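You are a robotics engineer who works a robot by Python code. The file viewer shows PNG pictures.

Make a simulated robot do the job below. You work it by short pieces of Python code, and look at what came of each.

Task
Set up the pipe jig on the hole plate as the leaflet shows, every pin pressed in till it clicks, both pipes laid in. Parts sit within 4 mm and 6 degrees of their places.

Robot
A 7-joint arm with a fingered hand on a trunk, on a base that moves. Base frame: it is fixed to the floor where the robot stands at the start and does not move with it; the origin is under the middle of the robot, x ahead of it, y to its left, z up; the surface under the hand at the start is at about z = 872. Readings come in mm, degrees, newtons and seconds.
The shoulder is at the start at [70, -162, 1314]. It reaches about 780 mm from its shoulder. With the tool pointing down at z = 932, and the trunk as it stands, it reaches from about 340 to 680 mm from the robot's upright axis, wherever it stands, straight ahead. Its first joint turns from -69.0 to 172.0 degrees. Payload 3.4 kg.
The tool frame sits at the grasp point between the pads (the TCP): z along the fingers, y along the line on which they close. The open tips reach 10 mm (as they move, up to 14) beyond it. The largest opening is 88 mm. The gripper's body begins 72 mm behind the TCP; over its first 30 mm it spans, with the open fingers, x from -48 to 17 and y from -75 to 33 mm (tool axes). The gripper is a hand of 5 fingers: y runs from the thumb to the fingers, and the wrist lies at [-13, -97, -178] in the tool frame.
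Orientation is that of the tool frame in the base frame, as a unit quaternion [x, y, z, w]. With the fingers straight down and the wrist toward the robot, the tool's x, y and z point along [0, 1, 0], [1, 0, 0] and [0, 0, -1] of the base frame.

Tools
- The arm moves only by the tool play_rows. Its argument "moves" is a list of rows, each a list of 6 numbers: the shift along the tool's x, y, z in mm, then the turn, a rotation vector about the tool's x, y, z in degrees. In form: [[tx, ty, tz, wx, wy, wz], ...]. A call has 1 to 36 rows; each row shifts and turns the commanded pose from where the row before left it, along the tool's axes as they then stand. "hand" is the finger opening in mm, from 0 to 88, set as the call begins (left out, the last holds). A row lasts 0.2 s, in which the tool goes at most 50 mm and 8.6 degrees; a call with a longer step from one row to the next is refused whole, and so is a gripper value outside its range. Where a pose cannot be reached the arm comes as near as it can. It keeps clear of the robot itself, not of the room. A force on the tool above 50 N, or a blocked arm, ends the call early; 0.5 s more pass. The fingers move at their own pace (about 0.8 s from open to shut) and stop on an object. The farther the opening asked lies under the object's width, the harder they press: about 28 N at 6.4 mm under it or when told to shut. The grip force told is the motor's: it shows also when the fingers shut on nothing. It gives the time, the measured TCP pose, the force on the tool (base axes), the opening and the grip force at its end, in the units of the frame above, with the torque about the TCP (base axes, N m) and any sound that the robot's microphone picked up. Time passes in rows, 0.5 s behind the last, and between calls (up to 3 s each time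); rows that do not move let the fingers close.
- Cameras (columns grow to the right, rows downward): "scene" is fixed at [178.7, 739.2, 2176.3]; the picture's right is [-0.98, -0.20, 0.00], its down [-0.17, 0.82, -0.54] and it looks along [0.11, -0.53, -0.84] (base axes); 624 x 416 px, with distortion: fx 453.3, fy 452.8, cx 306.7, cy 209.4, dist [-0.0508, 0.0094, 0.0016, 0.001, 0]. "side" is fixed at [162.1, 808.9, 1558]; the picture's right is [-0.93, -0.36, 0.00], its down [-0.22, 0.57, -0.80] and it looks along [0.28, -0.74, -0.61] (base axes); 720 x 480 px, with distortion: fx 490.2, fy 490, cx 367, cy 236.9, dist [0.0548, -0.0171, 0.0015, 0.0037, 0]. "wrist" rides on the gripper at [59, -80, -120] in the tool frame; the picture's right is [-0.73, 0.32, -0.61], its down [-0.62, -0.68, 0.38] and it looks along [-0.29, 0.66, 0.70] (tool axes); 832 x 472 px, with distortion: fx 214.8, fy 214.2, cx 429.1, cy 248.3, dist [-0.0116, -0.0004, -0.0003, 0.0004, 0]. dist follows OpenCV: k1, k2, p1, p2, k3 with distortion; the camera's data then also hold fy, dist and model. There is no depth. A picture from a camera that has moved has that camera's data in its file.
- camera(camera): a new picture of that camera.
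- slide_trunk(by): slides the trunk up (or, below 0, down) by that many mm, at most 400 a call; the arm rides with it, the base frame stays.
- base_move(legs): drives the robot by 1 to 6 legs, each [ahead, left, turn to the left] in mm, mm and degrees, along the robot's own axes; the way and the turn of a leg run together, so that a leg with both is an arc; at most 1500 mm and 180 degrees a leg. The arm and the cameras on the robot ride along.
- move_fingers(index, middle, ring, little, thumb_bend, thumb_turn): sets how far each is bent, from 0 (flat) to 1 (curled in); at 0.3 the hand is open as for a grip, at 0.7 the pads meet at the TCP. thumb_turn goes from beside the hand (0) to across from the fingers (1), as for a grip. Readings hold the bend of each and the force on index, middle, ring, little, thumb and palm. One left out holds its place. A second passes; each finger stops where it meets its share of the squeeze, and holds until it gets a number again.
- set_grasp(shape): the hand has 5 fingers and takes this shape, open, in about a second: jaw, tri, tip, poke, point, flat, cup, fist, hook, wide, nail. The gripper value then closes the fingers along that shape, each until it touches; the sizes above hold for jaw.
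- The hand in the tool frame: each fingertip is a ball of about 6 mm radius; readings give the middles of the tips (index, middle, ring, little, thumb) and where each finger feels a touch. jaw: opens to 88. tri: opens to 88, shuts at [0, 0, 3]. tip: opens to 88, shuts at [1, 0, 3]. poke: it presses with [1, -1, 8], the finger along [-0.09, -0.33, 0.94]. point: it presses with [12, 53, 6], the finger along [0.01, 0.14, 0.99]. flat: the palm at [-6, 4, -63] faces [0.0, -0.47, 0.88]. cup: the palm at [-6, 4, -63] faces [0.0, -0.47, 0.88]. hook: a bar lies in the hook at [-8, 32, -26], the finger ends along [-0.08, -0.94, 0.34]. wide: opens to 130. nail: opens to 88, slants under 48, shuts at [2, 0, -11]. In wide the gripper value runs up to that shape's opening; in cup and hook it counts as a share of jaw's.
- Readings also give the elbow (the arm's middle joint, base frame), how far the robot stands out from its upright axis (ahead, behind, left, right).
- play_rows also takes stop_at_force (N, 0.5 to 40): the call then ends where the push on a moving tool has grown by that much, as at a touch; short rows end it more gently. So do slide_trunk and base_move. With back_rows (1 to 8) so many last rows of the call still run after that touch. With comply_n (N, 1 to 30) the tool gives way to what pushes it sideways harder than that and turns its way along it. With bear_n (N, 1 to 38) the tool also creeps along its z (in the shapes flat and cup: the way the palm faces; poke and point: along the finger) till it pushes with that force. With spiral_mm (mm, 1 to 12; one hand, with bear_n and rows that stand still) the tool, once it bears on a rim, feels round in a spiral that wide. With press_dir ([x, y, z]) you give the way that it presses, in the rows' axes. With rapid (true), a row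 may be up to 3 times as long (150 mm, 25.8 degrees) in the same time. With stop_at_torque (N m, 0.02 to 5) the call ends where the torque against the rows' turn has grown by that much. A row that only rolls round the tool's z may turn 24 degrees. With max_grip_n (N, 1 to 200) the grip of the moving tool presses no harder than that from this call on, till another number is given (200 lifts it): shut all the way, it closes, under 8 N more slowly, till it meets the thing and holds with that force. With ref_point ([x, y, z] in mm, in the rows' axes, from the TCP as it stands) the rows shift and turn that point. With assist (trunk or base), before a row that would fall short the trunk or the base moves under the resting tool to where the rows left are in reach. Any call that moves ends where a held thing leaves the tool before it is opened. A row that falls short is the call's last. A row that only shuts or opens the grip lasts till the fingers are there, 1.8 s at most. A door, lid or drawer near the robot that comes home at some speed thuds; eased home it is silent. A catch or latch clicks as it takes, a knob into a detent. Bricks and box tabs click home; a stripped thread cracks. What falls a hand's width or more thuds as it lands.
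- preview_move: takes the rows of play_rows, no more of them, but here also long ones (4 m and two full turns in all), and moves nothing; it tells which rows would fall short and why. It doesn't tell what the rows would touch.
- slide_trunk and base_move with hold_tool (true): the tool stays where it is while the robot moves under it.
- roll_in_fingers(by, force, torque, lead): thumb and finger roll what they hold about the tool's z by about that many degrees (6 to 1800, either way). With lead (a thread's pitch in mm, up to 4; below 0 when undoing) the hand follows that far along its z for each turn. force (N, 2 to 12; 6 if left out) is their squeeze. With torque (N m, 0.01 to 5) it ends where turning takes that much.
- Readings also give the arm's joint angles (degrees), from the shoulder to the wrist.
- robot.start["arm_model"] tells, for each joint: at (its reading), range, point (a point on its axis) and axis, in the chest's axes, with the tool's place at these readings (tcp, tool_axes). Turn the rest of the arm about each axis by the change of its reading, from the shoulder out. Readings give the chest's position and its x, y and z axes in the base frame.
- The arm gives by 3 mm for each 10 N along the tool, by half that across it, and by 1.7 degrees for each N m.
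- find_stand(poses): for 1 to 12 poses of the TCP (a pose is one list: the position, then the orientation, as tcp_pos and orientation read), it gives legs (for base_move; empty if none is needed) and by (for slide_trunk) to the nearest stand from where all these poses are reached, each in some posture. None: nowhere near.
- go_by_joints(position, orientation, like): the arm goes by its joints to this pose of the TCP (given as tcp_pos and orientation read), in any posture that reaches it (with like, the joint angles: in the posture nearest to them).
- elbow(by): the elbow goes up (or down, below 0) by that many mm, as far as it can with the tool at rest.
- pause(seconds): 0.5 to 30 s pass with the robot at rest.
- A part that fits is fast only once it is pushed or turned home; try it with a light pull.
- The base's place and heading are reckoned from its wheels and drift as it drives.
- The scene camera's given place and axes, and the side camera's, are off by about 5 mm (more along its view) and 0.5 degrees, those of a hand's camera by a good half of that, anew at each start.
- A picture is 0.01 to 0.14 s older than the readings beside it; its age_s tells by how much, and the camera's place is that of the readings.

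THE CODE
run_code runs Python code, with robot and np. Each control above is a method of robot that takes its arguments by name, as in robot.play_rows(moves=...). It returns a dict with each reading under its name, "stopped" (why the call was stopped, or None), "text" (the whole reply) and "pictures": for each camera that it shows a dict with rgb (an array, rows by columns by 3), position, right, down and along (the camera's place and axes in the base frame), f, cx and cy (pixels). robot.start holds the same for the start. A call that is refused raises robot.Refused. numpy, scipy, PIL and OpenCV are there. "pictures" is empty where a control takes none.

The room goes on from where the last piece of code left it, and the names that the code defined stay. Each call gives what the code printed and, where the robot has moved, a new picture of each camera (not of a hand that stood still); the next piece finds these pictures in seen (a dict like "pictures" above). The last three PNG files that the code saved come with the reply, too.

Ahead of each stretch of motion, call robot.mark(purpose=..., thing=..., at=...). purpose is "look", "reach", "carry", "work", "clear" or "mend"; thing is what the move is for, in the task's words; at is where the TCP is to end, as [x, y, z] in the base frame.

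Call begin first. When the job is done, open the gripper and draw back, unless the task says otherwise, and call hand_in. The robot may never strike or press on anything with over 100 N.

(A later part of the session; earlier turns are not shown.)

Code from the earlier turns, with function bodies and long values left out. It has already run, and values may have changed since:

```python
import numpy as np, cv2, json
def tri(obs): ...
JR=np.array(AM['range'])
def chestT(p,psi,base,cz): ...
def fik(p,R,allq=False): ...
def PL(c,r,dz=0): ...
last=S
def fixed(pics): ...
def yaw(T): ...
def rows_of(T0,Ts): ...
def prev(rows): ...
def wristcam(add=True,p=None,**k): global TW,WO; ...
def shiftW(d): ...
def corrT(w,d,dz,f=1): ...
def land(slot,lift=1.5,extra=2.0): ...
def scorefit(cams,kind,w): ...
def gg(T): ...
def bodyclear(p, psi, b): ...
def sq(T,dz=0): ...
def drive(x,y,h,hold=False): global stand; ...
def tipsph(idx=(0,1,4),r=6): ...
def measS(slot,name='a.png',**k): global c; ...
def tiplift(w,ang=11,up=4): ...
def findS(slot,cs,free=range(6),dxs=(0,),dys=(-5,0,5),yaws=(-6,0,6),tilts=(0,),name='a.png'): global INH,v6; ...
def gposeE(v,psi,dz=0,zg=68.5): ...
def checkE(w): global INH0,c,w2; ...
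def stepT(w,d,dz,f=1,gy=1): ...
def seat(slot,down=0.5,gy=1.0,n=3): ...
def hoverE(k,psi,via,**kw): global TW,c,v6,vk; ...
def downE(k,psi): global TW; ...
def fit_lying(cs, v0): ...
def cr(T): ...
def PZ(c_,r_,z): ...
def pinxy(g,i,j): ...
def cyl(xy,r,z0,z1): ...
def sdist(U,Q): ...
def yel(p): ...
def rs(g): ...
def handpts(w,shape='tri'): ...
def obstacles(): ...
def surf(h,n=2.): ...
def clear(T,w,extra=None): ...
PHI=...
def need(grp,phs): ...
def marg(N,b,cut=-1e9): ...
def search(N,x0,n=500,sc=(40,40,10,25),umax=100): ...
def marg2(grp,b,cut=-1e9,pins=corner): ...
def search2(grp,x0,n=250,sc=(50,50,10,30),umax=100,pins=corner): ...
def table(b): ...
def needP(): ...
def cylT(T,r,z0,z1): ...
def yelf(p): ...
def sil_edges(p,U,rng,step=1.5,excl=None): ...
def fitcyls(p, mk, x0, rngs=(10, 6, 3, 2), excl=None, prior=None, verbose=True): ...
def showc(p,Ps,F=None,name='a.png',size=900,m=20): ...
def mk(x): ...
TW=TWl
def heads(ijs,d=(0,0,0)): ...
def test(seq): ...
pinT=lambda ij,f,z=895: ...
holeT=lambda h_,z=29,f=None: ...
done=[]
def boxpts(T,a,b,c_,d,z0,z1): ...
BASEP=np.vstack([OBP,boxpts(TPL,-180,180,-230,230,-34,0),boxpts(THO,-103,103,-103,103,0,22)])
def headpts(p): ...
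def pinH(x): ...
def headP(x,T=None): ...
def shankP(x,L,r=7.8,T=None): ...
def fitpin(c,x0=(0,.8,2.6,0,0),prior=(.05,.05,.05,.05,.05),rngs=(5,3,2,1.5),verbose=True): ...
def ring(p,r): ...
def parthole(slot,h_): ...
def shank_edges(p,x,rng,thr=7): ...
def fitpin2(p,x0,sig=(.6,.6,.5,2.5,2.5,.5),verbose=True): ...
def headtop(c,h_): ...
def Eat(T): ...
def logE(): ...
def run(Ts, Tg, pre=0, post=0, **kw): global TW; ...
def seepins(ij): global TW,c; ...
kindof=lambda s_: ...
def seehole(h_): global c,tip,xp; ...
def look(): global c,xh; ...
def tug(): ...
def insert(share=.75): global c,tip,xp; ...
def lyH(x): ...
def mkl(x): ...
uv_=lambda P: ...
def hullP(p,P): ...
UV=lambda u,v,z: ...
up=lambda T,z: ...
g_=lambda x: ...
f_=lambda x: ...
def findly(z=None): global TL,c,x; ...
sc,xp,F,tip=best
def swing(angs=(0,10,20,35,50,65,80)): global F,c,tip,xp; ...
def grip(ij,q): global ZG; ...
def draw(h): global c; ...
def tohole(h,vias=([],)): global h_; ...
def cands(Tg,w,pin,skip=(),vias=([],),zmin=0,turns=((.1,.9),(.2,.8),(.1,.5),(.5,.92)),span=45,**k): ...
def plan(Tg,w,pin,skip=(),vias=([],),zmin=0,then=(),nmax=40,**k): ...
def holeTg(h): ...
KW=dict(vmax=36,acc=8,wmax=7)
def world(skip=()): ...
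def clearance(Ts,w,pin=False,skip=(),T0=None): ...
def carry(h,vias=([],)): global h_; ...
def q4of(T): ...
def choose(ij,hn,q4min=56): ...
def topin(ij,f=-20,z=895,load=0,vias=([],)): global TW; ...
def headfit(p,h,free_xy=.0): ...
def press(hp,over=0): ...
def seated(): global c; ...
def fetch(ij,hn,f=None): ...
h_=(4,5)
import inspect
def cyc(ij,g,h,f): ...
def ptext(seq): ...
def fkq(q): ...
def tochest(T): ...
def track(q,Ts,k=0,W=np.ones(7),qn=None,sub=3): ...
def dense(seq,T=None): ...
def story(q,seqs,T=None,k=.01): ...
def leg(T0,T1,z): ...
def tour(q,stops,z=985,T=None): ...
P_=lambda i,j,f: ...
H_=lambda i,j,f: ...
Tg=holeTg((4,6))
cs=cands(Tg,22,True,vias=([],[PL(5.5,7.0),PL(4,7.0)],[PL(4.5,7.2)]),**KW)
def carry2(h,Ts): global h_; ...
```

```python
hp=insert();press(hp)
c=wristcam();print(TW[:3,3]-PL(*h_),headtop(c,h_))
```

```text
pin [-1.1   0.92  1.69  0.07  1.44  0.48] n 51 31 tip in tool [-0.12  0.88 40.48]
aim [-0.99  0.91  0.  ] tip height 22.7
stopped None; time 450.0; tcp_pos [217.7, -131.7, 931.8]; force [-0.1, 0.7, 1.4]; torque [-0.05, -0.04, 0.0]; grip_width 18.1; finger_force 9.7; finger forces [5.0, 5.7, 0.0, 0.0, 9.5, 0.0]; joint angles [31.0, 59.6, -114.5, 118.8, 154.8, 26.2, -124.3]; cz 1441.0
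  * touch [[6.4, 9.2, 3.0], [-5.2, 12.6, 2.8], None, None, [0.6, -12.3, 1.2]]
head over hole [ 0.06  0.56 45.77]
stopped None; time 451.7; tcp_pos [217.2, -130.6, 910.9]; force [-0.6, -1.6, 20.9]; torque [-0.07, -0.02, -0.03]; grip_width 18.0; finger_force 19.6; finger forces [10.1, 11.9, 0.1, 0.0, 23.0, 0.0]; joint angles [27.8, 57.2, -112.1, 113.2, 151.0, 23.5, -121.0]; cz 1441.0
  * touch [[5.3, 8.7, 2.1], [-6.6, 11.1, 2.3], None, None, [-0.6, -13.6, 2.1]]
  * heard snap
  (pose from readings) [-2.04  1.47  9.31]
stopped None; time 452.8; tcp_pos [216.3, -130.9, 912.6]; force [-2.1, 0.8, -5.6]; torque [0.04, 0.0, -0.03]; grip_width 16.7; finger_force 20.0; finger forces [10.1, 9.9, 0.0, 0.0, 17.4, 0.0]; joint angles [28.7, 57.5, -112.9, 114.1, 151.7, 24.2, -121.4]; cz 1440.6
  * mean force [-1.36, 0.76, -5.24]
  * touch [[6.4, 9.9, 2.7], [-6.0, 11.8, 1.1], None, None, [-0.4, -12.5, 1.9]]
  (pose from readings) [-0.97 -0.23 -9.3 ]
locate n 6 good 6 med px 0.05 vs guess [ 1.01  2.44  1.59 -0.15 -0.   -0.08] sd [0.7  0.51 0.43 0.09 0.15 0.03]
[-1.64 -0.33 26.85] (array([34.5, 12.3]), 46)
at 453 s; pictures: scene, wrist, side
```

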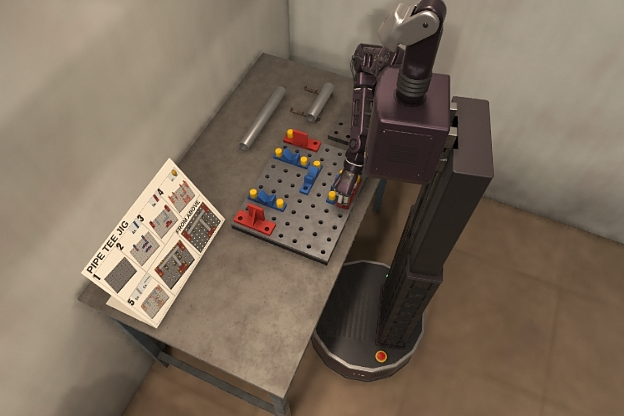

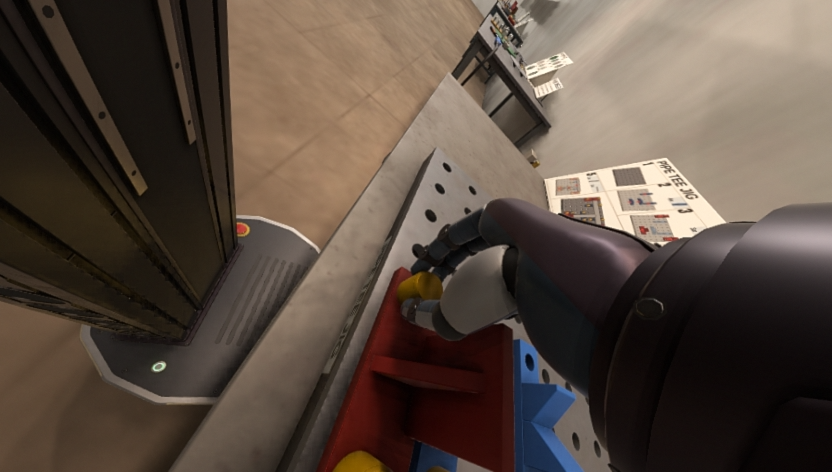

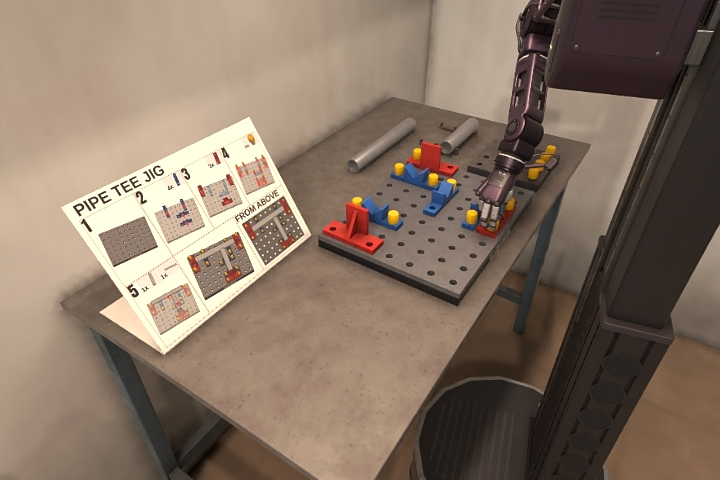

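```python
exec(inspect.getsource(press).replace("np.array([.4,.4,.2])*11","np.array([.4,.4,.2])*min(11.5,.38*r['force'][2]+2.2)").replace('def press','def press'))
seated();u0=shiftW([0,0,85])
for ij in ((0,0),(0,1)):
  for f in (30,45,60,75):
    Tg=pinT(ij,f)
    s1=[u0,pinT(ij,f,975),pinT(ij,f,892),pinT(ij,f,975),holeT((0,0),110,85),holeT((0,0),18,85)]
    print(ij,f,clearance([Tg],37,False,(ij,),T0=Tg)[0,0].round(1),q4of(Tg).round(),str(test(s1))[:60],'| then',str(test(s1+[holeT((0,0),110,85),pinT((0,2),0,975),pinT((0,2),0,892),pinT((0,2),0,975),holeT((8,2),110,-22),holeT((8,2),18,-22)]))[:60])
for f in (82,85,88,92,96):
    print(f,q4of(holeT((0,0),17,f)).round(),[clearance([holeT((0,0),z,f)],w,False,T0=holeT((0,0),z,f))[0,0].round(1) for z,w in((65,22),(27,22),(27,35),(60,35))])
```

```text
head top (array([34.6, 12.3]), 43) pull -5.6
(0, 0) 30 12.7 78.0 (13, None) | then (28, 'row 26, 27, 28 (row 26: joint 5 at its end (1 is at th
(0, 0) 45 12.7 74.0 (13, None) | then (28, 'row 26, 27, 28 (row 26: joint 5 at its end (1 is at th
(0, 0) 60 8.6 70.0 (13, None) | then (28, None)
(0, 0) 75 3.1 66.0 (13, None) | then (28, 'row 21, 22, 23, 24 (row 21: joint 3, 7 at its end (1 i
(0, 1) 30 12.7 65.0 (13, None) | then (28, 'row 26, 27, 28 (row 26: joint 3, 5 at its end (1 is at
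(0, 1) 45 9.0 58.0 (13, None) | then (28, 'row 26, 27, 28 (row 26: joint 3, 5 at its end (1 is at
(0, 1) 60 2.6 53.0 (13, None) | then (28, 'row 21, 22, 23, 24 (row 21: joint 3, 7 at its end (1 i
(0, 1) 75 0.0 48.0 (13, None) | then (28, 'row 26, 27, 28 (row 26: joint 5, 7 at its end (1 is at
82 48.0 [np.float64(10.8), np.float64(4.7), np.float64(4.7), np.float64(9.5)]
85 46.0 [np.float64(12.1), np.float64(4.7), np.float64(4.7), np.float64(11.2)]
88 43.0 [np.float64(13.4), np.float64(4.7), np.float64(4.7), np.float64(12.9)]
92 39.0 [np.float64(15.0), np.float64(4.7), np.float64(4.7), np.float64(15.1)]
96 34.0 [np.float64(16.0), np.float64(4.7), np.float64(4.7), np.float64(16.0)]
at 453 s; pictures: scene, wrist, side
```

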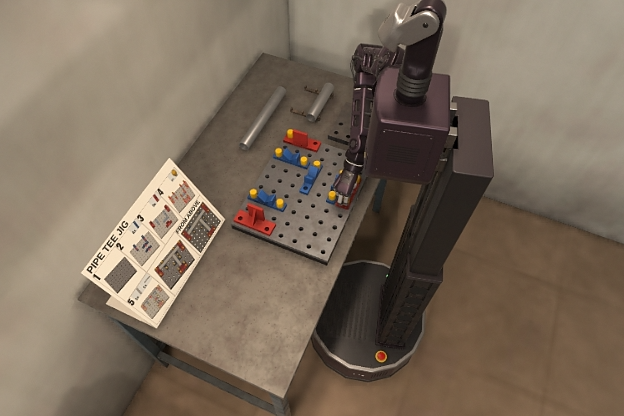

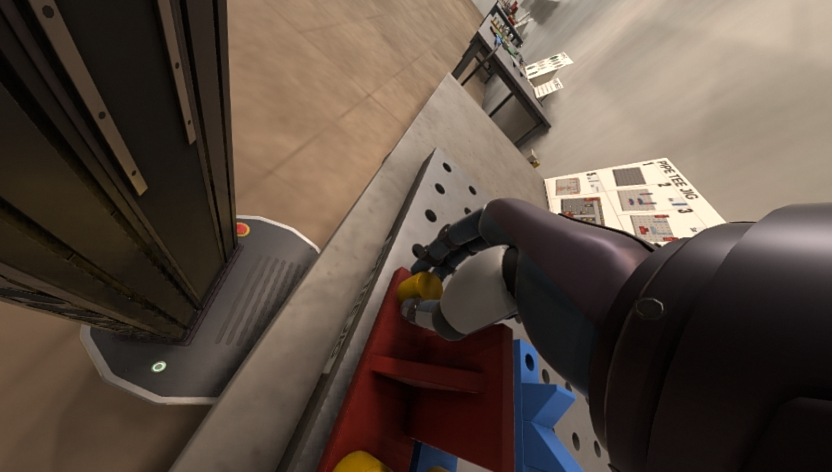

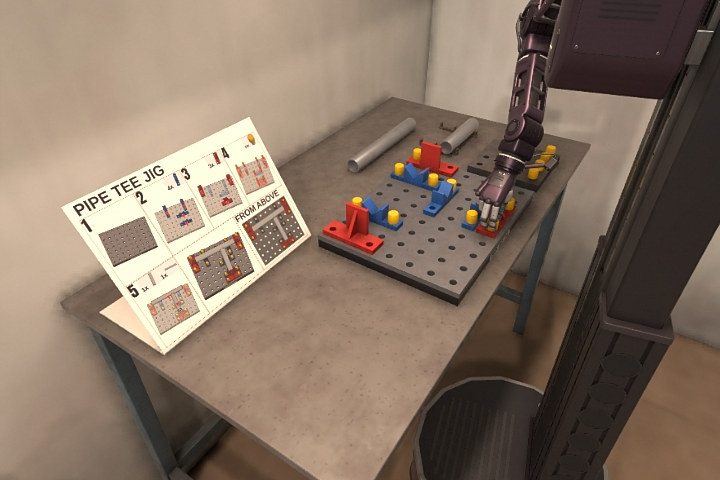

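```python
PHI[(0,0)]=84
fetch((0,0),(0,0),f=40)
```

```text
head top (array([34.5, 12.3]), 48) pull -5.6
plan (15, 987, 0, (0.1, 0.9))
stopped None; time 457.6; tcp_pos [159.9, -432.4, 894.6]; force [-1.2, 0.1, -0.4]; torque [0.01, 0.0, 0.02]; grip_width 38.5; finger_force 0.1; finger forces [0.1, 0.0, 0.0, 0.0, 0.0, 0.1]; joint angles [5.0, 74.0, -108.8, 76.0, 75.4, 48.8, -9.9]; cz 1439.4
hand off plan [ 1.4 -1.2 -0.9] r 12.4 n [93] mad 0.16
pin top in tool [ 1.86 -0.17 -7.58]
stopped None; time 459.2; tcp_pos [157.0, -431.5, 896.2]; force [-0.1, -1.1, 1.1]; torque [0.02, 0.03, 0.0]; grip_width 22.1; finger_force 10.4; finger forces [4.1, 3.4, 0.1, 0.1, 8.3, 0.0]; joint angles [4.8, 74.2, -108.7, 76.4, 75.7, 48.7, -10.4]; cz 1439.5
  * mean force [-0.22, -0.2, 0.16]
  * touch [[6.5, 13.4, 2.3], [-6.5, 11.6, 2.1], None, None, [-0.2, -11.6, 1.8]]
hand off plan [-1.2 -1.5  0.5] r 12.3 n [70] mad 0.20
gripped [ 1.09  2.18 -7.08] [[7.3, 15.2, 3.4], [-6.6, 16.5, 1.9]] [-0.2, -15.2, 2.1]
stopped None; time 460.5; tcp_pos [158.5, -434.8, 921.9]; force [0.2, -0.2, -1.1]; torque [-0.02, 0.0, -0.01]; grip_width 21.7; finger_force 9.7; finger forces [4.2, 3.3, 0.0, 0.0, 7.5, 0.1]; joint angles [5.3, 79.6, -108.1, 83.2, 75.3, 47.6, -12.4]; cz 1439.4
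  * touch [[5.7, 11.9, 2.8], [-5.7, 12.4, 2.1], None, None, [-0.2, -11.0, 2.2]]
drawn [1.46 1.6  1.36 0.16 0.34] [[7.3, 15.2, 3.4], [-6.8, 16.2, 2.5]] [-0.2, -15.2, 2.1]
at 461 s; pictures: scene, wrist, side, a.png
```

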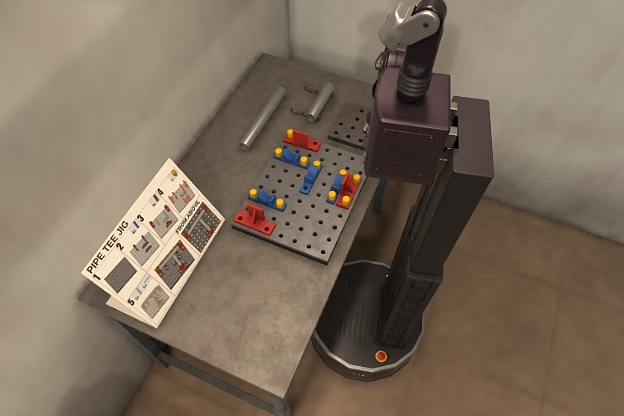

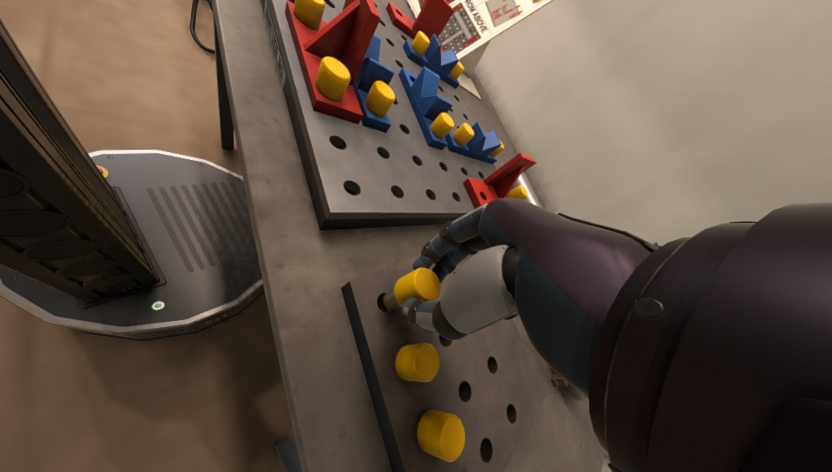

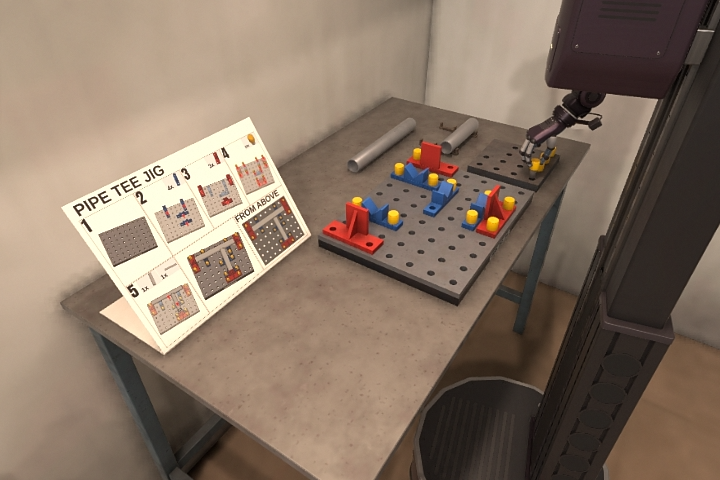

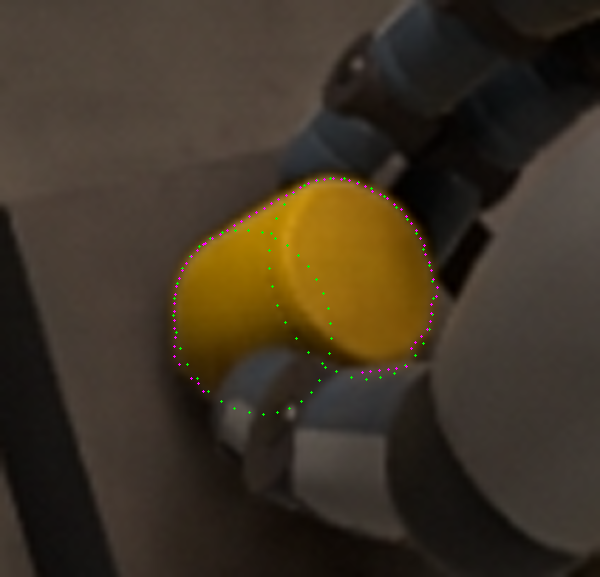

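```python
Tg=holeTg((0,0))
cs=cands(Tg,22,True,vias=([],[PL(2,-.2)],[PL(3,-.3)],[PL(1,-.5)]),span=70,**KW)
sn=set()
for o in cs:
    if (o[2],o[3]) in sn: continue
    sn.add((o[2],o[3]))
    Q=track(last['joint angles'],o[4],.01)
    cl=clearance(o[4],22,True)
    print(o[:4],str(prev(rows_of(TW,o[4]+[up(Tg,-48)])))[:60],'min|j6| %.0f'%np.abs(Q[:,5]).min(),'step %.0f'%np.abs(np.diff(Q[:,:7],axis=0)).max(),Q[-1].round(0),cl[3:-3].min(0))
```

```text
(25, 988, 2, (0.1, 0.9)) None min|j6| 0 step 34 [  68.   16. -125.   62.  134.  -13.  -59.    0.] [16.   14.67]
(25, 988, 2, (0.2, 0.8)) None min|j6| 2 step 29 [  68.   16. -124.   62.  132.  -14.  -58.    0.] [16.   14.67]
(25, 988, 2, (0.1, 0.5)) None min|j6| 7 step 49 [  70.   14. -130.   63.  -32.   12.  111.    0.] [16.   14.67]
(25, 988, 2, (0.5, 0.92)) None min|j6| 2 step 20 [  69.   16. -125.   62.  134.  -13.  -59.    0.] [16.   14.67]
(25, 996, 1, (0.1, 0.9)) None min|j6| 1 step 34 [  69.   15. -126.   62.  138.  -13.  -61.    0.] [16.   16.14]
(25, 996, 1, (0.2, 0.8)) None min|j6| 0 step 29 [  69.   15. -126.   62.  137.  -13.  -61.    0.] [16.   16.14]
(25, 996, 1, (0.1, 0.5)) None min|j6| 6 step 52 [  68.   16. -124.   63.  -47.   14.  122.    0.] [16.   16.14]
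(25, 996, 1, (0.5, 0.92)) None min|j6| 2 step 21 [  69.   15. -126.   62.  136.  -13.  -60.    0.] [16.   16.14]
(25, 996, 3, (0.1, 0.9)) None min|j6| 2 step 32 [  69.   15. -126.   62.  138.  -13.  -62.    0.] [16.   18.61]
(25, 996, 3, (0.2, 0.8)) None min|j6| 1 step 27 [  69.   15. -126.   62.  137.  -13.  -61.    0.] [16.   18.61]
(25, 996, 3, (0.1, 0.5)) None min|j6| 2 step 47 [  73.   12. -136.   63.   -9.   10.   93.    0.] [16.   18.61]
(25, 996, 3, (0.5, 0.92)) None min|j6| 3 step 20 [  69.   16. -125.   62.  136.  -13.  -60.    0.] [16.   18.61]
(26, 1028, 0, (0.1, 0.9)) row 12, 14, 17 (row 12: joint 5 at its end (1 is at the shou min|j6| 1 step 38 [  69.   15. -127.   62.  140.  -13.  -63.    0.] [16.   16.45]
(26, 1028, 0, (0.2, 0.8)) row 12, 14, 16 (row 12: joint 5 at its end (1 is at the shou min|j6| 0 step 39 [  70.   15. -127.   62.  141.  -12.  -64.    0.] [16.   16.45]
(26, 1028, 0, (0.1, 0.5)) row 11, 12, 13, 14, 15, 16, 17, 18, 19, 20, 21, 22 (row 11:  min|j6| 1 step 47 [-66. 147.  36.  95. -35. -10. 122. 329.] [16.   16.45]
(26, 1028, 0, (0.5, 0.92)) row 15, 16, 18 (row 15: joint 3, 5 at its end (1 is at the s min|j6| 2 step 24 [  69.   15. -126.   62.  138.  -13.  -62.    0.] [16.   16.45]
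at 461 s; pictures: scene, wrist, side
```

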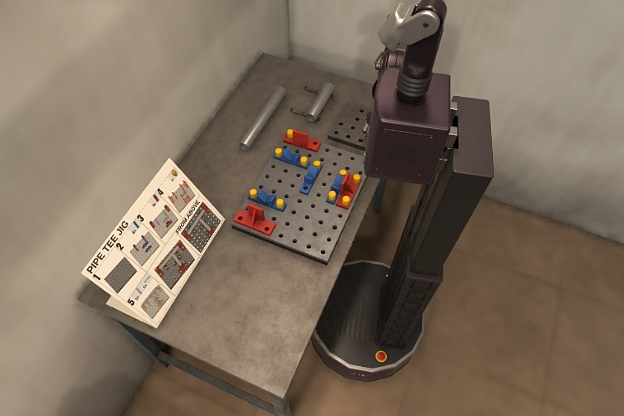

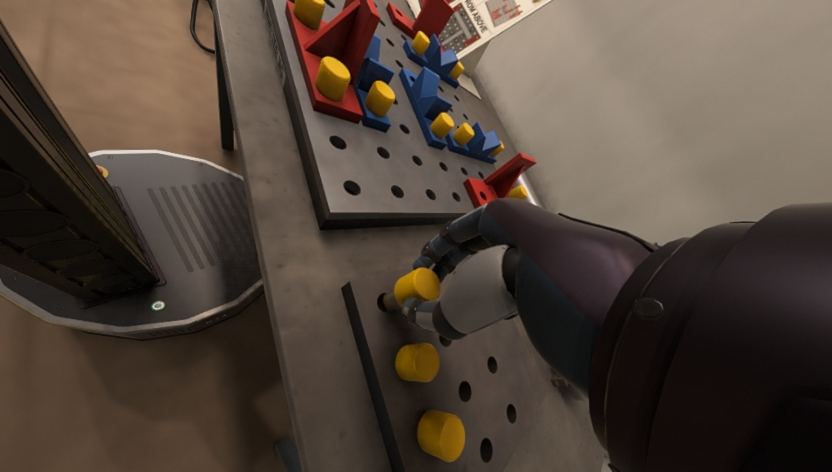

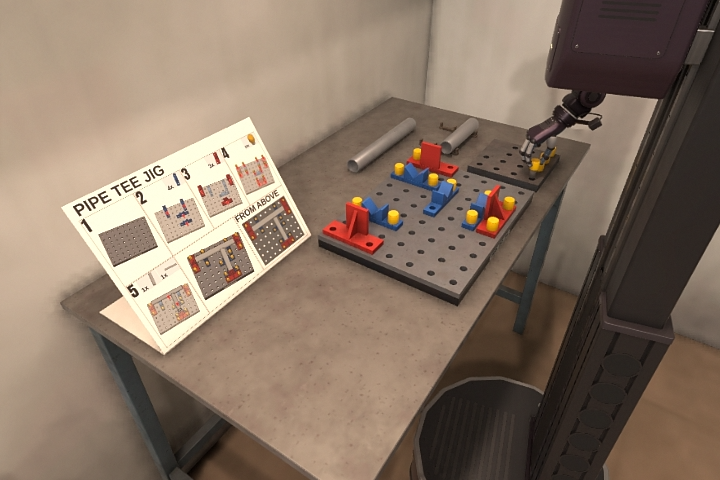

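```python
sc,sd_=fixed(seen)
print(BASEP.min(0),BASEP.max(0),(BASEP[:,0]>600).sum())
for a,b in (((224,226),(313,250)),((170,158),(249,118)),((157,326),(165,352)),((81,272),(63,207))):
    print(tri([(sc,np.array([a],float)),(sd_,np.array([b],float))]))
print(PL(0,0),PL(1,-.5))
```

```text
[  94.35 -638.65  850.3 ] [589.35 103.01 962.97] 0
(array([620.33,  -5.95, 806.01]), [array([[ 1.6, -0.3]]), array([[-2.4,  0. ]])])
(array([ 759.84,  -35.74, 1112.76]), [array([[-0.3,  0.1]]), array([[ 0.4, -0. ]])])
(array([706.35, 400.15, 852.94]), [array([[-0.3,  0.2]]), array([[ 0.7, -0.2]])])
(array([ 851.24,  371.41, 1113.19]), [array([[ 0.2, -0.1]]), array([[-0.4,  0.1]])])
[553.72   4.28 884.67] [567.64 -49.86 884.67]
at 461 s; pictures: none, as the robot has not moved
```

```python
o=[o for o in cs if o[:4]==(26,1012,3,(.5,.92))][0]
print(prev(rows_of(TW,o[4]+[up(Tg,-48)])))
d=carry2((0,0),o[4])
```

```text
row 16 (row 16: joint 3, 5 at its end (1 is at the shoulder); short by 12.0 mm and 2.0 degrees; another posture of the arm reaches the last pose; with assist the robot looks for a place from which the rows are in reach)
stopped None; time 466.9; tcp_pos [555.5, 2.6, 949.7]; force [0.7, -0.6, -0.2]; torque [-0.01, 0.03, 0.03]; grip_width 21.6; finger_force 10.0; finger forces [4.5, 3.4, 0.0, 0.0, 7.4, 0.0]; joint angles [67.9, 15.9, -123.9, 61.9, 133.4, -13.9, -59.1]; cz 1442.0
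  * touch [[6.1, 13.0, 3.2], [-6.1, 12.2, 2.1], None, None, [0.1, -9.7, 2.4]]
locate n 6 good 6 med px 0.07 vs guess [ 0.64 -1.32  3.37  0.06 -0.39 -0.06] sd [0.53 0.49 0.64 0.16 0.23 0.07]
01 flat OFF [ 0.16  1.07  0.   -0.6 ] holes [array([0.05, 0.56]), array([0.28, 1.58])]
pin [ 1.32  1.83  1.85  0.33 -1.31  0.11] n 57 20 tip in tool [ 0.43  1.61 40.64]
tip - part hole [ 0.46  3.93 10.61] part hole - plate hole [0.05 0.56] TCP - hole [ 0.64  2.92 63.45]
at 467 s; pictures: scene, wrist, side, b.png
```

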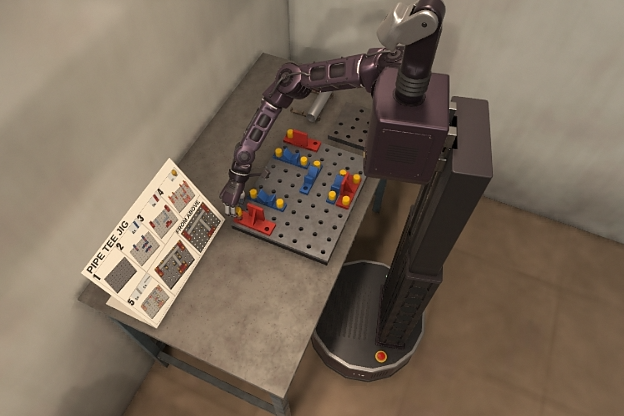

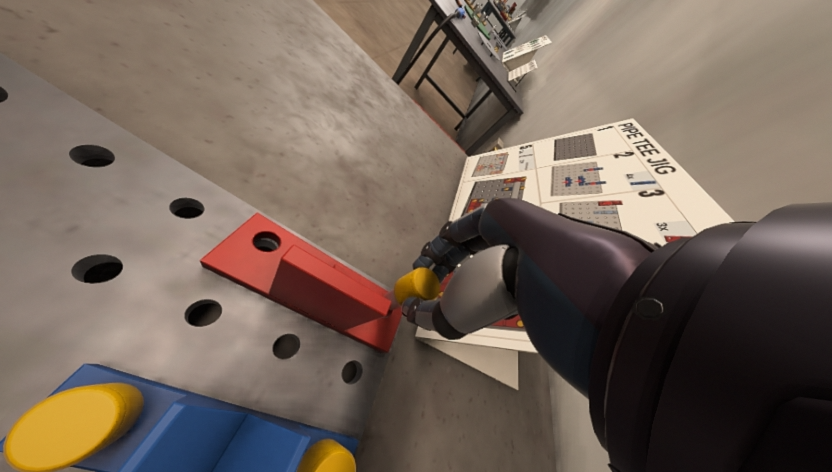

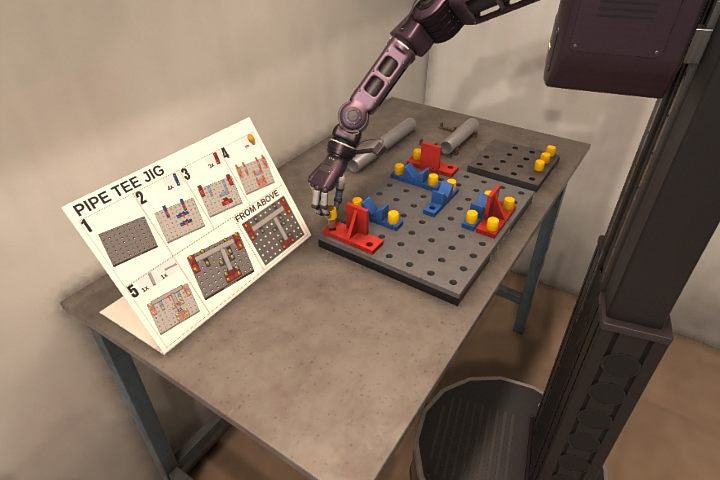

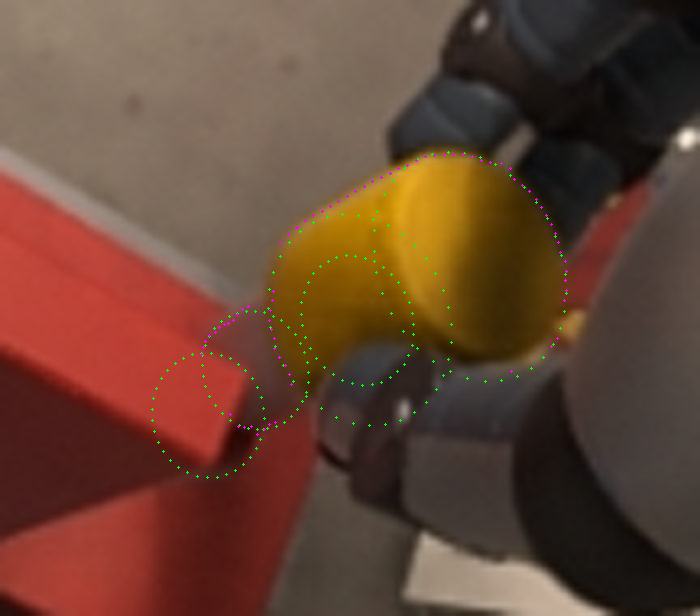

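```python
hp=insert();print(TW[:3,3]-PL(*h_))
c=wristcam();showc(c,[headP(xp),ring(parthole('01',h_),8.1)],None,size=700,m=30,name='b.png')
```

```text
pin [ 1.4   1.82  1.82  0.31 -1.36  0.13] n 59 20 tip in tool [ 0.48  1.6  40.61]
aim [-0.42 -4.08  0.  ] tip height 20.9
stopped None; time 468.3; tcp_pos [556.1, -1.3, 931.9]; force [-0.7, 0.7, -0.6]; torque [-0.04, 0.0, 0.01]; grip_width 21.6; finger_force 10.3; finger forces [4.7, 3.5, 0.0, 0.0, 7.5, 0.0]; joint angles [63.3, 15.6, -119.1, 56.6, 132.7, -16.7, -63.5]; cz 1442.0
  * touch [[6.0, 13.4, 2.5], [-6.2, 12.0, 1.6], None, None, [0.2, -9.7, 2.4]]
head over hole [-0.56  1.   46.02]
[ 0.21 -1.16 46.02]
locate n 5 good 5 med px 0.04 vs guess [ 0.84  0.59 -0.37  0.06  0.08 -0.07] sd [0.44 0.39 0.63 0.13 0.23 0.08]
at 468 s; pictures: scene, wrist, side, b.png
```

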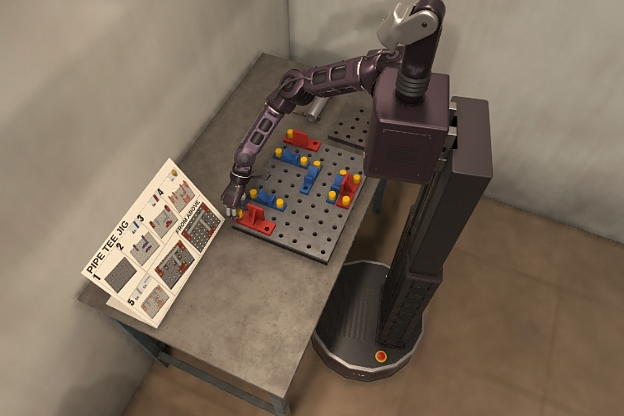

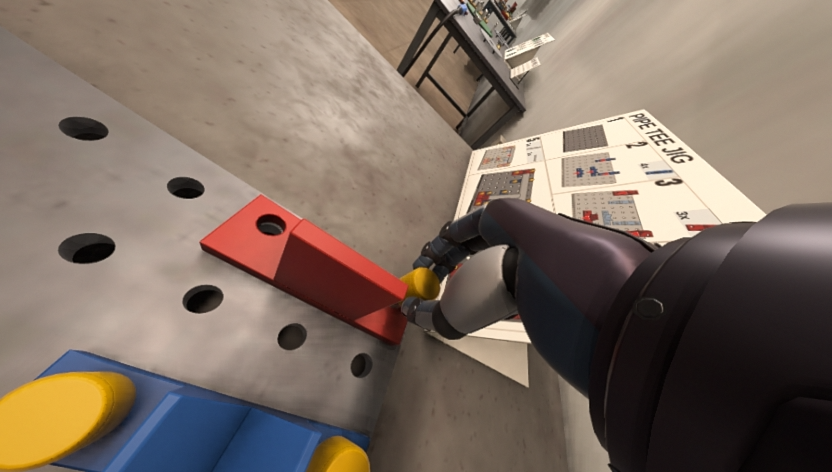

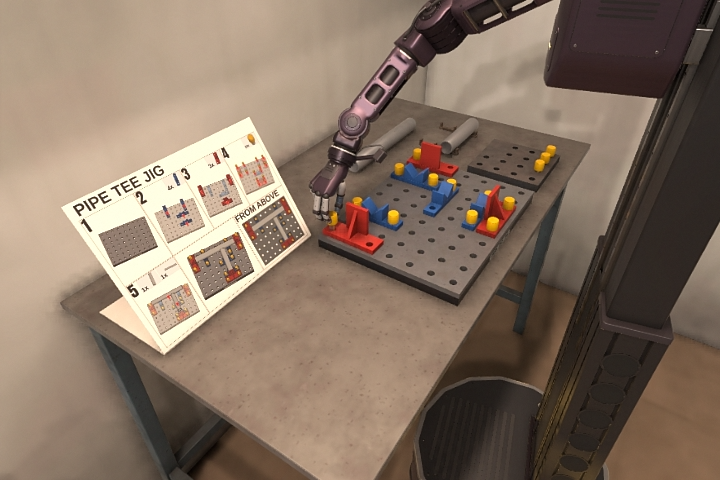

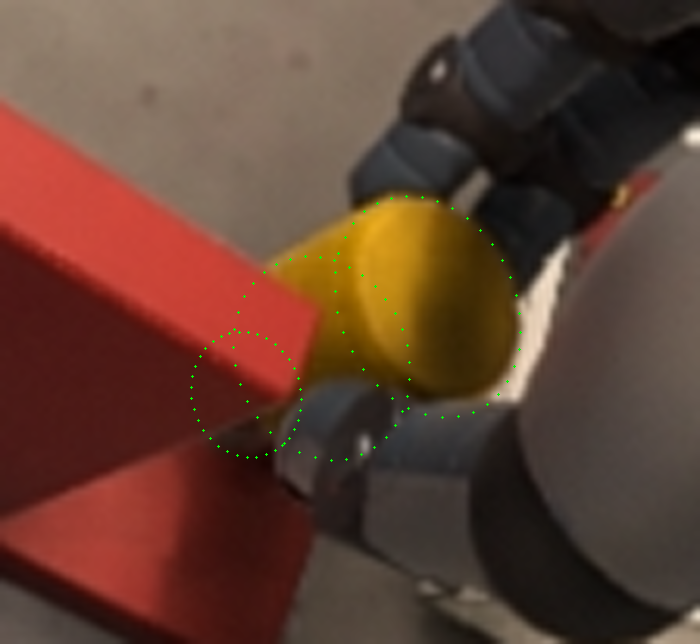

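```python
press(hp*0)
c=wristcam();print(TW[:3,3]-PL(*h_))
```

```text
stopped None; time 470.1; tcp_pos [554.3, -3.3, 912.6]; force [-1.2, -2.4, 19.3]; torque [0.0, -0.01, -0.01]; grip_width 19.9; finger_force 20.5; finger forces [10.4, 9.2, 0.0, 0.1, 22.3, 0.0]; joint angles [57.2, 13.3, -112.0, 47.6, 132.6, -20.7, -70.5]; cz 1443.0
  * touch [[6.3, 11.6, 2.8], [-5.4, 11.7, 3.8], None, None, [-0.2, -10.9, 1.9]]
  * heard snap
  (pose from readings) [-0.81 -3.62  9.29]
stopped None; time 471.2; tcp_pos [555.2, -2.7, 913.9]; force [-1.2, -0.2, -0.1]; torque [0.03, -0.01, 0.02]; grip_width 18.4; finger_force 20.4; finger forces [9.8, 7.8, 0.0, 0.0, 17.3, 0.0]; joint angles [58.3, 14.1, -113.5, 50.0, 131.7, -19.7, -68.2]; cz 1441.5
  * mean force [-0.83, 0.43, 0.53]
  * touch [[6.5, 13.2, 2.6], [-5.8, 11.9, 4.8], None, None, [-0.6, -10.9, 2.2]]
  (pose from readings) [ 0.92  0.65 -8.23]
stopped None; time 471.9; tcp_pos [555.1, -2.9, 914.3]; force [-0.6, 0.3, -3.6]; torque [0.01, -0.05, 0.02]; grip_width 18.8; finger_force 19.8; finger forces [9.9, 8.1, 0.0, 0.0, 16.5, 0.1]; joint angles [58.6, 14.3, -113.9, 50.7, 131.5, -19.3, -67.7]; cz 1441.5
  * mean force [-0.17, 0.53, -3.7]
  * touch [[5.8, 12.2, 2.9], [-6.1, 11.2, 4.3], None, None, [0.0, -10.1, 1.5]]
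locate: only 3 holes
[ 0.3  -4.18 29.77]
at 472 s; pictures: scene, wrist, side
```

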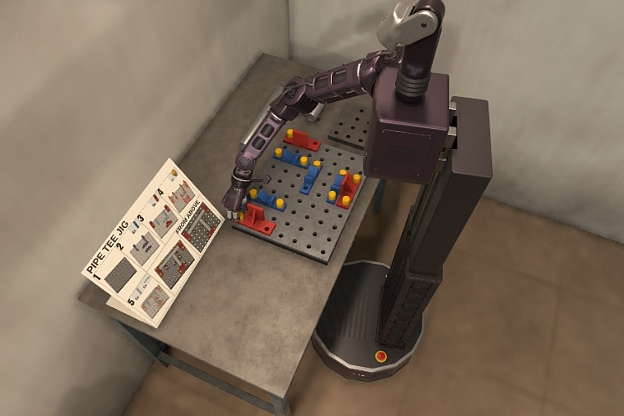

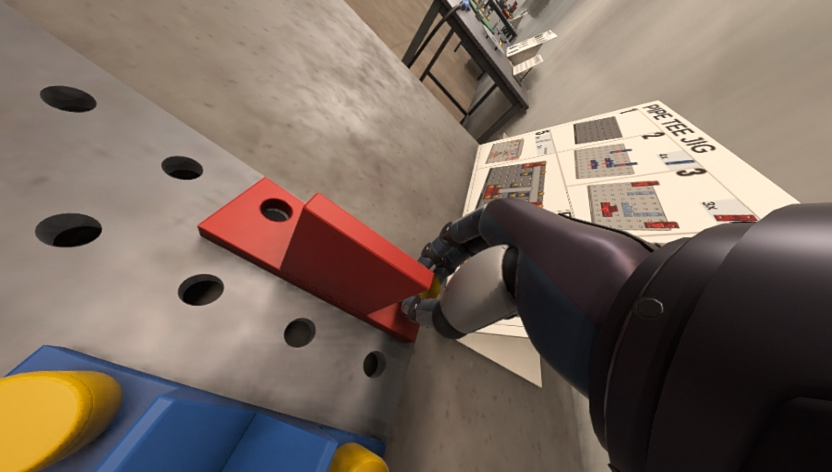

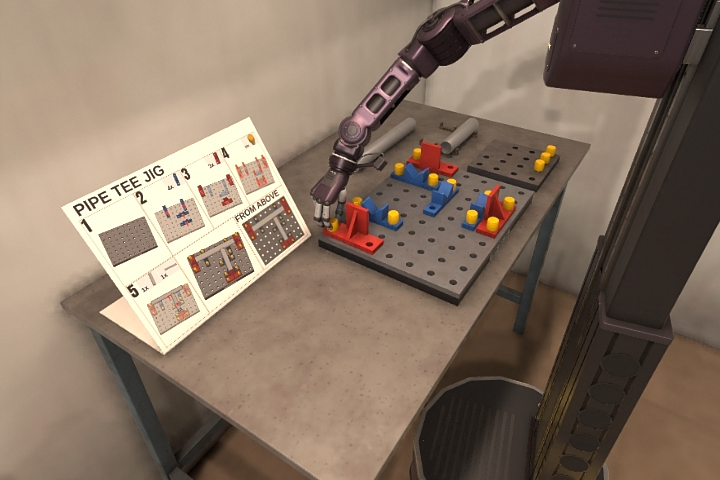

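```python
done.append((0,0));TW[:3,3]=PL(0,0)+[.7,-2,28.4];logE()
def sols(T,b=None,cz=None):
    b=last['robot x, y, heading'] if b is None else b;cz=last['chest position'][2] if cz is None else cz
    p,R=chestT(T[:3,3],yaw(T),b,cz);m,Q,el=fik(p,R,True)
    mm=np.minimum(Q-JR[:,0],JR[:,1]-Q);mm[:,3]=np.minimum(mm[:,3],50);mm=mm.min(1)
    return mm,Q,el
for nm,T in (('p01@35',pinT((0,1),35,894)),('p02@0',pinT((0,2),0,894)),('p02@-30',pinT((0,2),-30,894)),('p02@-30 hi',pinT((0,2),-30,975)),('p03@-30',pinT((0,3),-30,894)),('h82',holeT((8,2),20,-22)),('h82 hi',holeT((8,2),100,-22)),('h43',holeT((4,3),20,18)),('h02',holeT((0,2),20,85))):
    mm,Q,el=sols(T);print(nm)
    for sg in(1,-1):
        k=np.where((mm>3)&(np.sign(Q[:,5])==sg))[0];k=k[np.argsort(Q[k,2])]
        for i in k[np.linspace(0,len(k)-1,min(5,len(k))).astype(int)] if len(k) else []: print('   ',sg,'m %.0f'%mm[i],Q[i].round(0),el[i].round(0))
```

```text
p01@35
    1 m 9 [  17.   67. -138.   62.   87.   64.    2.] [  92. -435. -139.]
    1 m 24 [-42.  66. -38.  62.  33.  40.  19.] [  -9. -433. -120.]
    1 m 15 [-51.  43.  14.  62. -41.  42.  61.] [ -82. -375. -161.]
    1 m 14 [-36.  23.  50.  62. -91.  67.  74.] [ -76. -302. -232.]
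    1 m 5 [138. 114. 142.  62.  33.  40.  19.] [  -9. -433. -120.]
    -1 m 5 [ -33.   69.  -55.   62. -134.  -44. -167.] [  11. -439. -119.]
    -1 m 15 [ -51.   43.   14.   62.  139.  -42. -119.] [ -82. -375. -161.]
    -1 m 23 [ -43.   30.   36.   62.  106.  -56. -107.] [ -89. -329. -203.]
    -1 m 8 [ -32.   21.   58.   62.   81.  -73. -106.] [ -64. -290. -246.]
    -1 m 5 [ 138.  114.  142.   62. -147.  -40. -161.] [  -9. -433. -120.]
p02@0
    1 m 16 [  10.   67. -131.   63.  109.   62.   17.] [  77. -435. -139.]
    1 m 18 [-48.  64. -33.  63.  66.  34.  19.] [ -25. -429. -118.]
    1 m 15 [-51.  36.  23.  63. -44.  27.  85.] [-103. -349. -172.]
    1 m 22 [ -29.   16.   67.   63. -105.   59.   98.] [ -62. -270. -257.]
    1 m 16 [140. 113. 131.  63.  76.  39.  16.] [  -4. -435. -118.]
    -1 m 9 [  10.   67. -131.   63.  -71.  -62. -163.] [  77. -435. -139.]
    -1 m 11 [ -48.   64.  -33.   63. -114.  -34. -161.] [ -25. -429. -118.]
    -1 m 17 [-49.  32.  31.  63. 122. -31. -88.] [-105. -334. -186.]
    -1 m 22 [-29.  16.  67.  63.  75. -59. -82.] [ -62. -270. -257.]
    -1 m 8 [ 140.  113.  131.   63. -104.  -40. -164.] [  -4. -435. -118.]
p02@-30
    1 m 18 [  15.   70. -129.   77.  134.   57.   16.] [  87. -441. -126.]
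    1 m 8 [-58.  56. -11.  77. 115.  23. -18.] [ -64. -412. -117.]
    1 m 21 [ -42.   15.   48.   77. -116.   28.  151.] [-110. -258. -231.]
    1 m 21 [ -10.    3.   93.   77. -137.   60.  117.] [  16. -206. -301.]
    1 m 3 [132. 113. 144.  77. 119.  35.  -5.] [ -17. -436. -108.]
    -1 m 8 [  15.   70. -129.   77.  -46.  -57. -164.] [  87. -441. -126.]
    -1 m 9 [-57.  39.  13.  77. -39.  -6. 113.] [-113. -359. -149.]
    -1 m 24 [-42.  15.  48.  77.  64. -28. -29.] [-110. -258. -231.]
    -1 m 25 [-16.   3.  85.  77.  47. -56. -57.] [ -10. -206. -295.]
    -1 m 4 [ 16.  14. 131.  77.  16. -77. -93.] [ 135. -255. -287.]
p02@-30 hi
    1 m 4 [-62.  87. -41.  96. 127.  52.   4.] [  51. -466.  -33.]
    1 m 17 [ -40.    7.   64.   96. -126.   49.  155.] [-116. -223. -239.]
    1 m 19 [ -27.    3.   78.   96. -132.   62.  143.] [ -65. -201. -275.]
    1 m 8 [ -14.    1.   92.   96. -139.   73.  131.] [  -3. -196. -299.]
    1 m 8 [118.  93. 139.  96. 127.  52.   4.] [  51. -466.  -33.]
    -1 m 3 [-63.  24.  41.  96.  51. -23.   8.] [-163. -301. -145.]
    -1 m 14 [-52.  14.  52.  96.  56. -36. -11.] [-150. -257. -194.]
    -1 m 26 [-40.   7.  64.  96.  54. -49. -25.] [-116. -223. -239.]
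    -1 m 19 [-27.   3.  78.  96.  48. -62. -37.] [ -65. -201. -275.]
    -1 m 3 [ -7.   2.  99.  96.  37. -78. -55.] [  30. -199. -304.]
p03@-30
    1 m 14 [  12.   67. -133.   63.  129.   54.   31.] [  82. -435. -139.]
    1 m 15 [-51.  60. -21.  63.  93.  23.  13.] [ -40. -421. -122.]
    1 m 21 [-45.  28.  37.  63. -88.  20. 137.] [-100. -321. -202.]
    1 m 30 [ -19.   14.   82.   63. -126.   51.  121.] [ -23. -261. -277.]
    1 m 17 [142. 112. 130.  63. 106.  34.  16.] [   0. -437. -117.]
    -1 m 14 [  12.   67. -133.   63.  -51.  -54. -149.] [  82. -435. -139.]
    -1 m 5 [ -54.   55.  -10.   63.  -96.  -17. -167.] [ -57. -410. -128.]
    -1 m 28 [-38.  21.  52.  63.  77. -31. -45.] [ -86. -293. -231.]
    -1 m 18 [ -5.  15. 104.  63.  37. -63. -73.] [  40. -264. -290.]
    -1 m 6 [  16.   28.  141.   63.    5.  -74. -101.] [ 125. -318. -260.]
h82
    -1 m 14 [  53.   60. -133.   98.  -10.  -56.  150.] [ 197. -416. -118.]
    -1 m 32 [-14.  56. -36.  98.  -9. -49. 100.] [  47. -407. -184.]
    -1 m 36 [-24.  16.  15.  98.   2. -45.  33.] [ -23. -253. -280.]
    -1 m 7 [  0. -16.  60.  98.  10. -51. -32.] [  87.  -96. -303.]
    -1 m 3 [166. 124. 144.  98.  -9. -49. 100.] [  47. -407. -184.]
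h82 hi
    -1 m 17 [  62.   74. -130.  116.   -5.  -59.  135.] [ 155. -450.  -63.]
    -1 m 23 [-31.  55.  -9. 116.   1. -58.  82.] [   2. -410. -167.]
    -1 m 20 [-27.  17.  20. 116.   7. -61.  29.] [ -37. -258. -273.]
    -1 m 8 [ -4. -15.  52. 116.   7. -67. -21.] [  66. -103. -305.]
    -1 m 7 [  70.   -5.  140.  116.   -4.  -71. -116.] [ 354. -150. -126.]
h43
    1 m 3 [  40.   47. -116.  108.  161.   61.  -67.] [ 207. -369. -182.]
    1 m 4 [  29.   50. -101.  108.  160.   58.  -76.] [ 173. -377. -195.]
    1 m 3 [ 18.  50. -86. 108. 161.  55. -86.] [ 139. -378. -208.]
    -1 m 7 [  56.   38. -140.  108.  -17.  -66.  131.] [ 268. -336. -160.]
    -1 m 23 [  29.   50. -101.  108.  -20.  -58.  104.] [ 173. -377. -195.]
    -1 m 34 [-11.  41. -44. 108. -14. -47.  62.] [  43. -345. -246.]
    -1 m 36 [-26.  14. -10. 108.   0. -43.  13.] [ -37. -230. -282.]
    -1 m 8 [-24. -15.  18. 108.  15. -48. -36.] [ -28.  -87. -285.]
h02
    1 m 8 [  67.   12. -139.   77.  152.    9.  -71.] [ 344. -207. -139.]
    1 m 16 [  34.   23.  -78.   77. -123.   33.  156.] [ 240. -256. -241.]
    1 m 32 [  18.   16.  -48.   77. -132.   49.  137.] [ 181. -221. -283.]
    1 m 19 [   8.    1.  -22.   77. -144.   62.  119.] [ 139. -157. -302.]
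    1 m 5 [   5.  -15.    3.   77. -159.   72.  100.] [ 125.  -79. -294.]
    -1 m 8 [  67.   12. -139.   77.  -28.   -9.  109.] [ 344. -207. -139.]
    -1 m 37 [  52.   22. -110.   77.   53.  -16.    4.] [ 299. -251. -189.]
    -1 m 43 [ 28.  22. -68.  77.  55. -38. -31.] [ 219. -249. -257.]
    -1 m 23 [ 10.   7. -30.  77.  41. -58. -54.] [ 151. -181. -299.]
    -1 m 8 [  5. -15.   3.  77.  21. -72. -80.] [ 125.  -79. -294.]
at 472 s; pictures: none, as the robot has not moved
```

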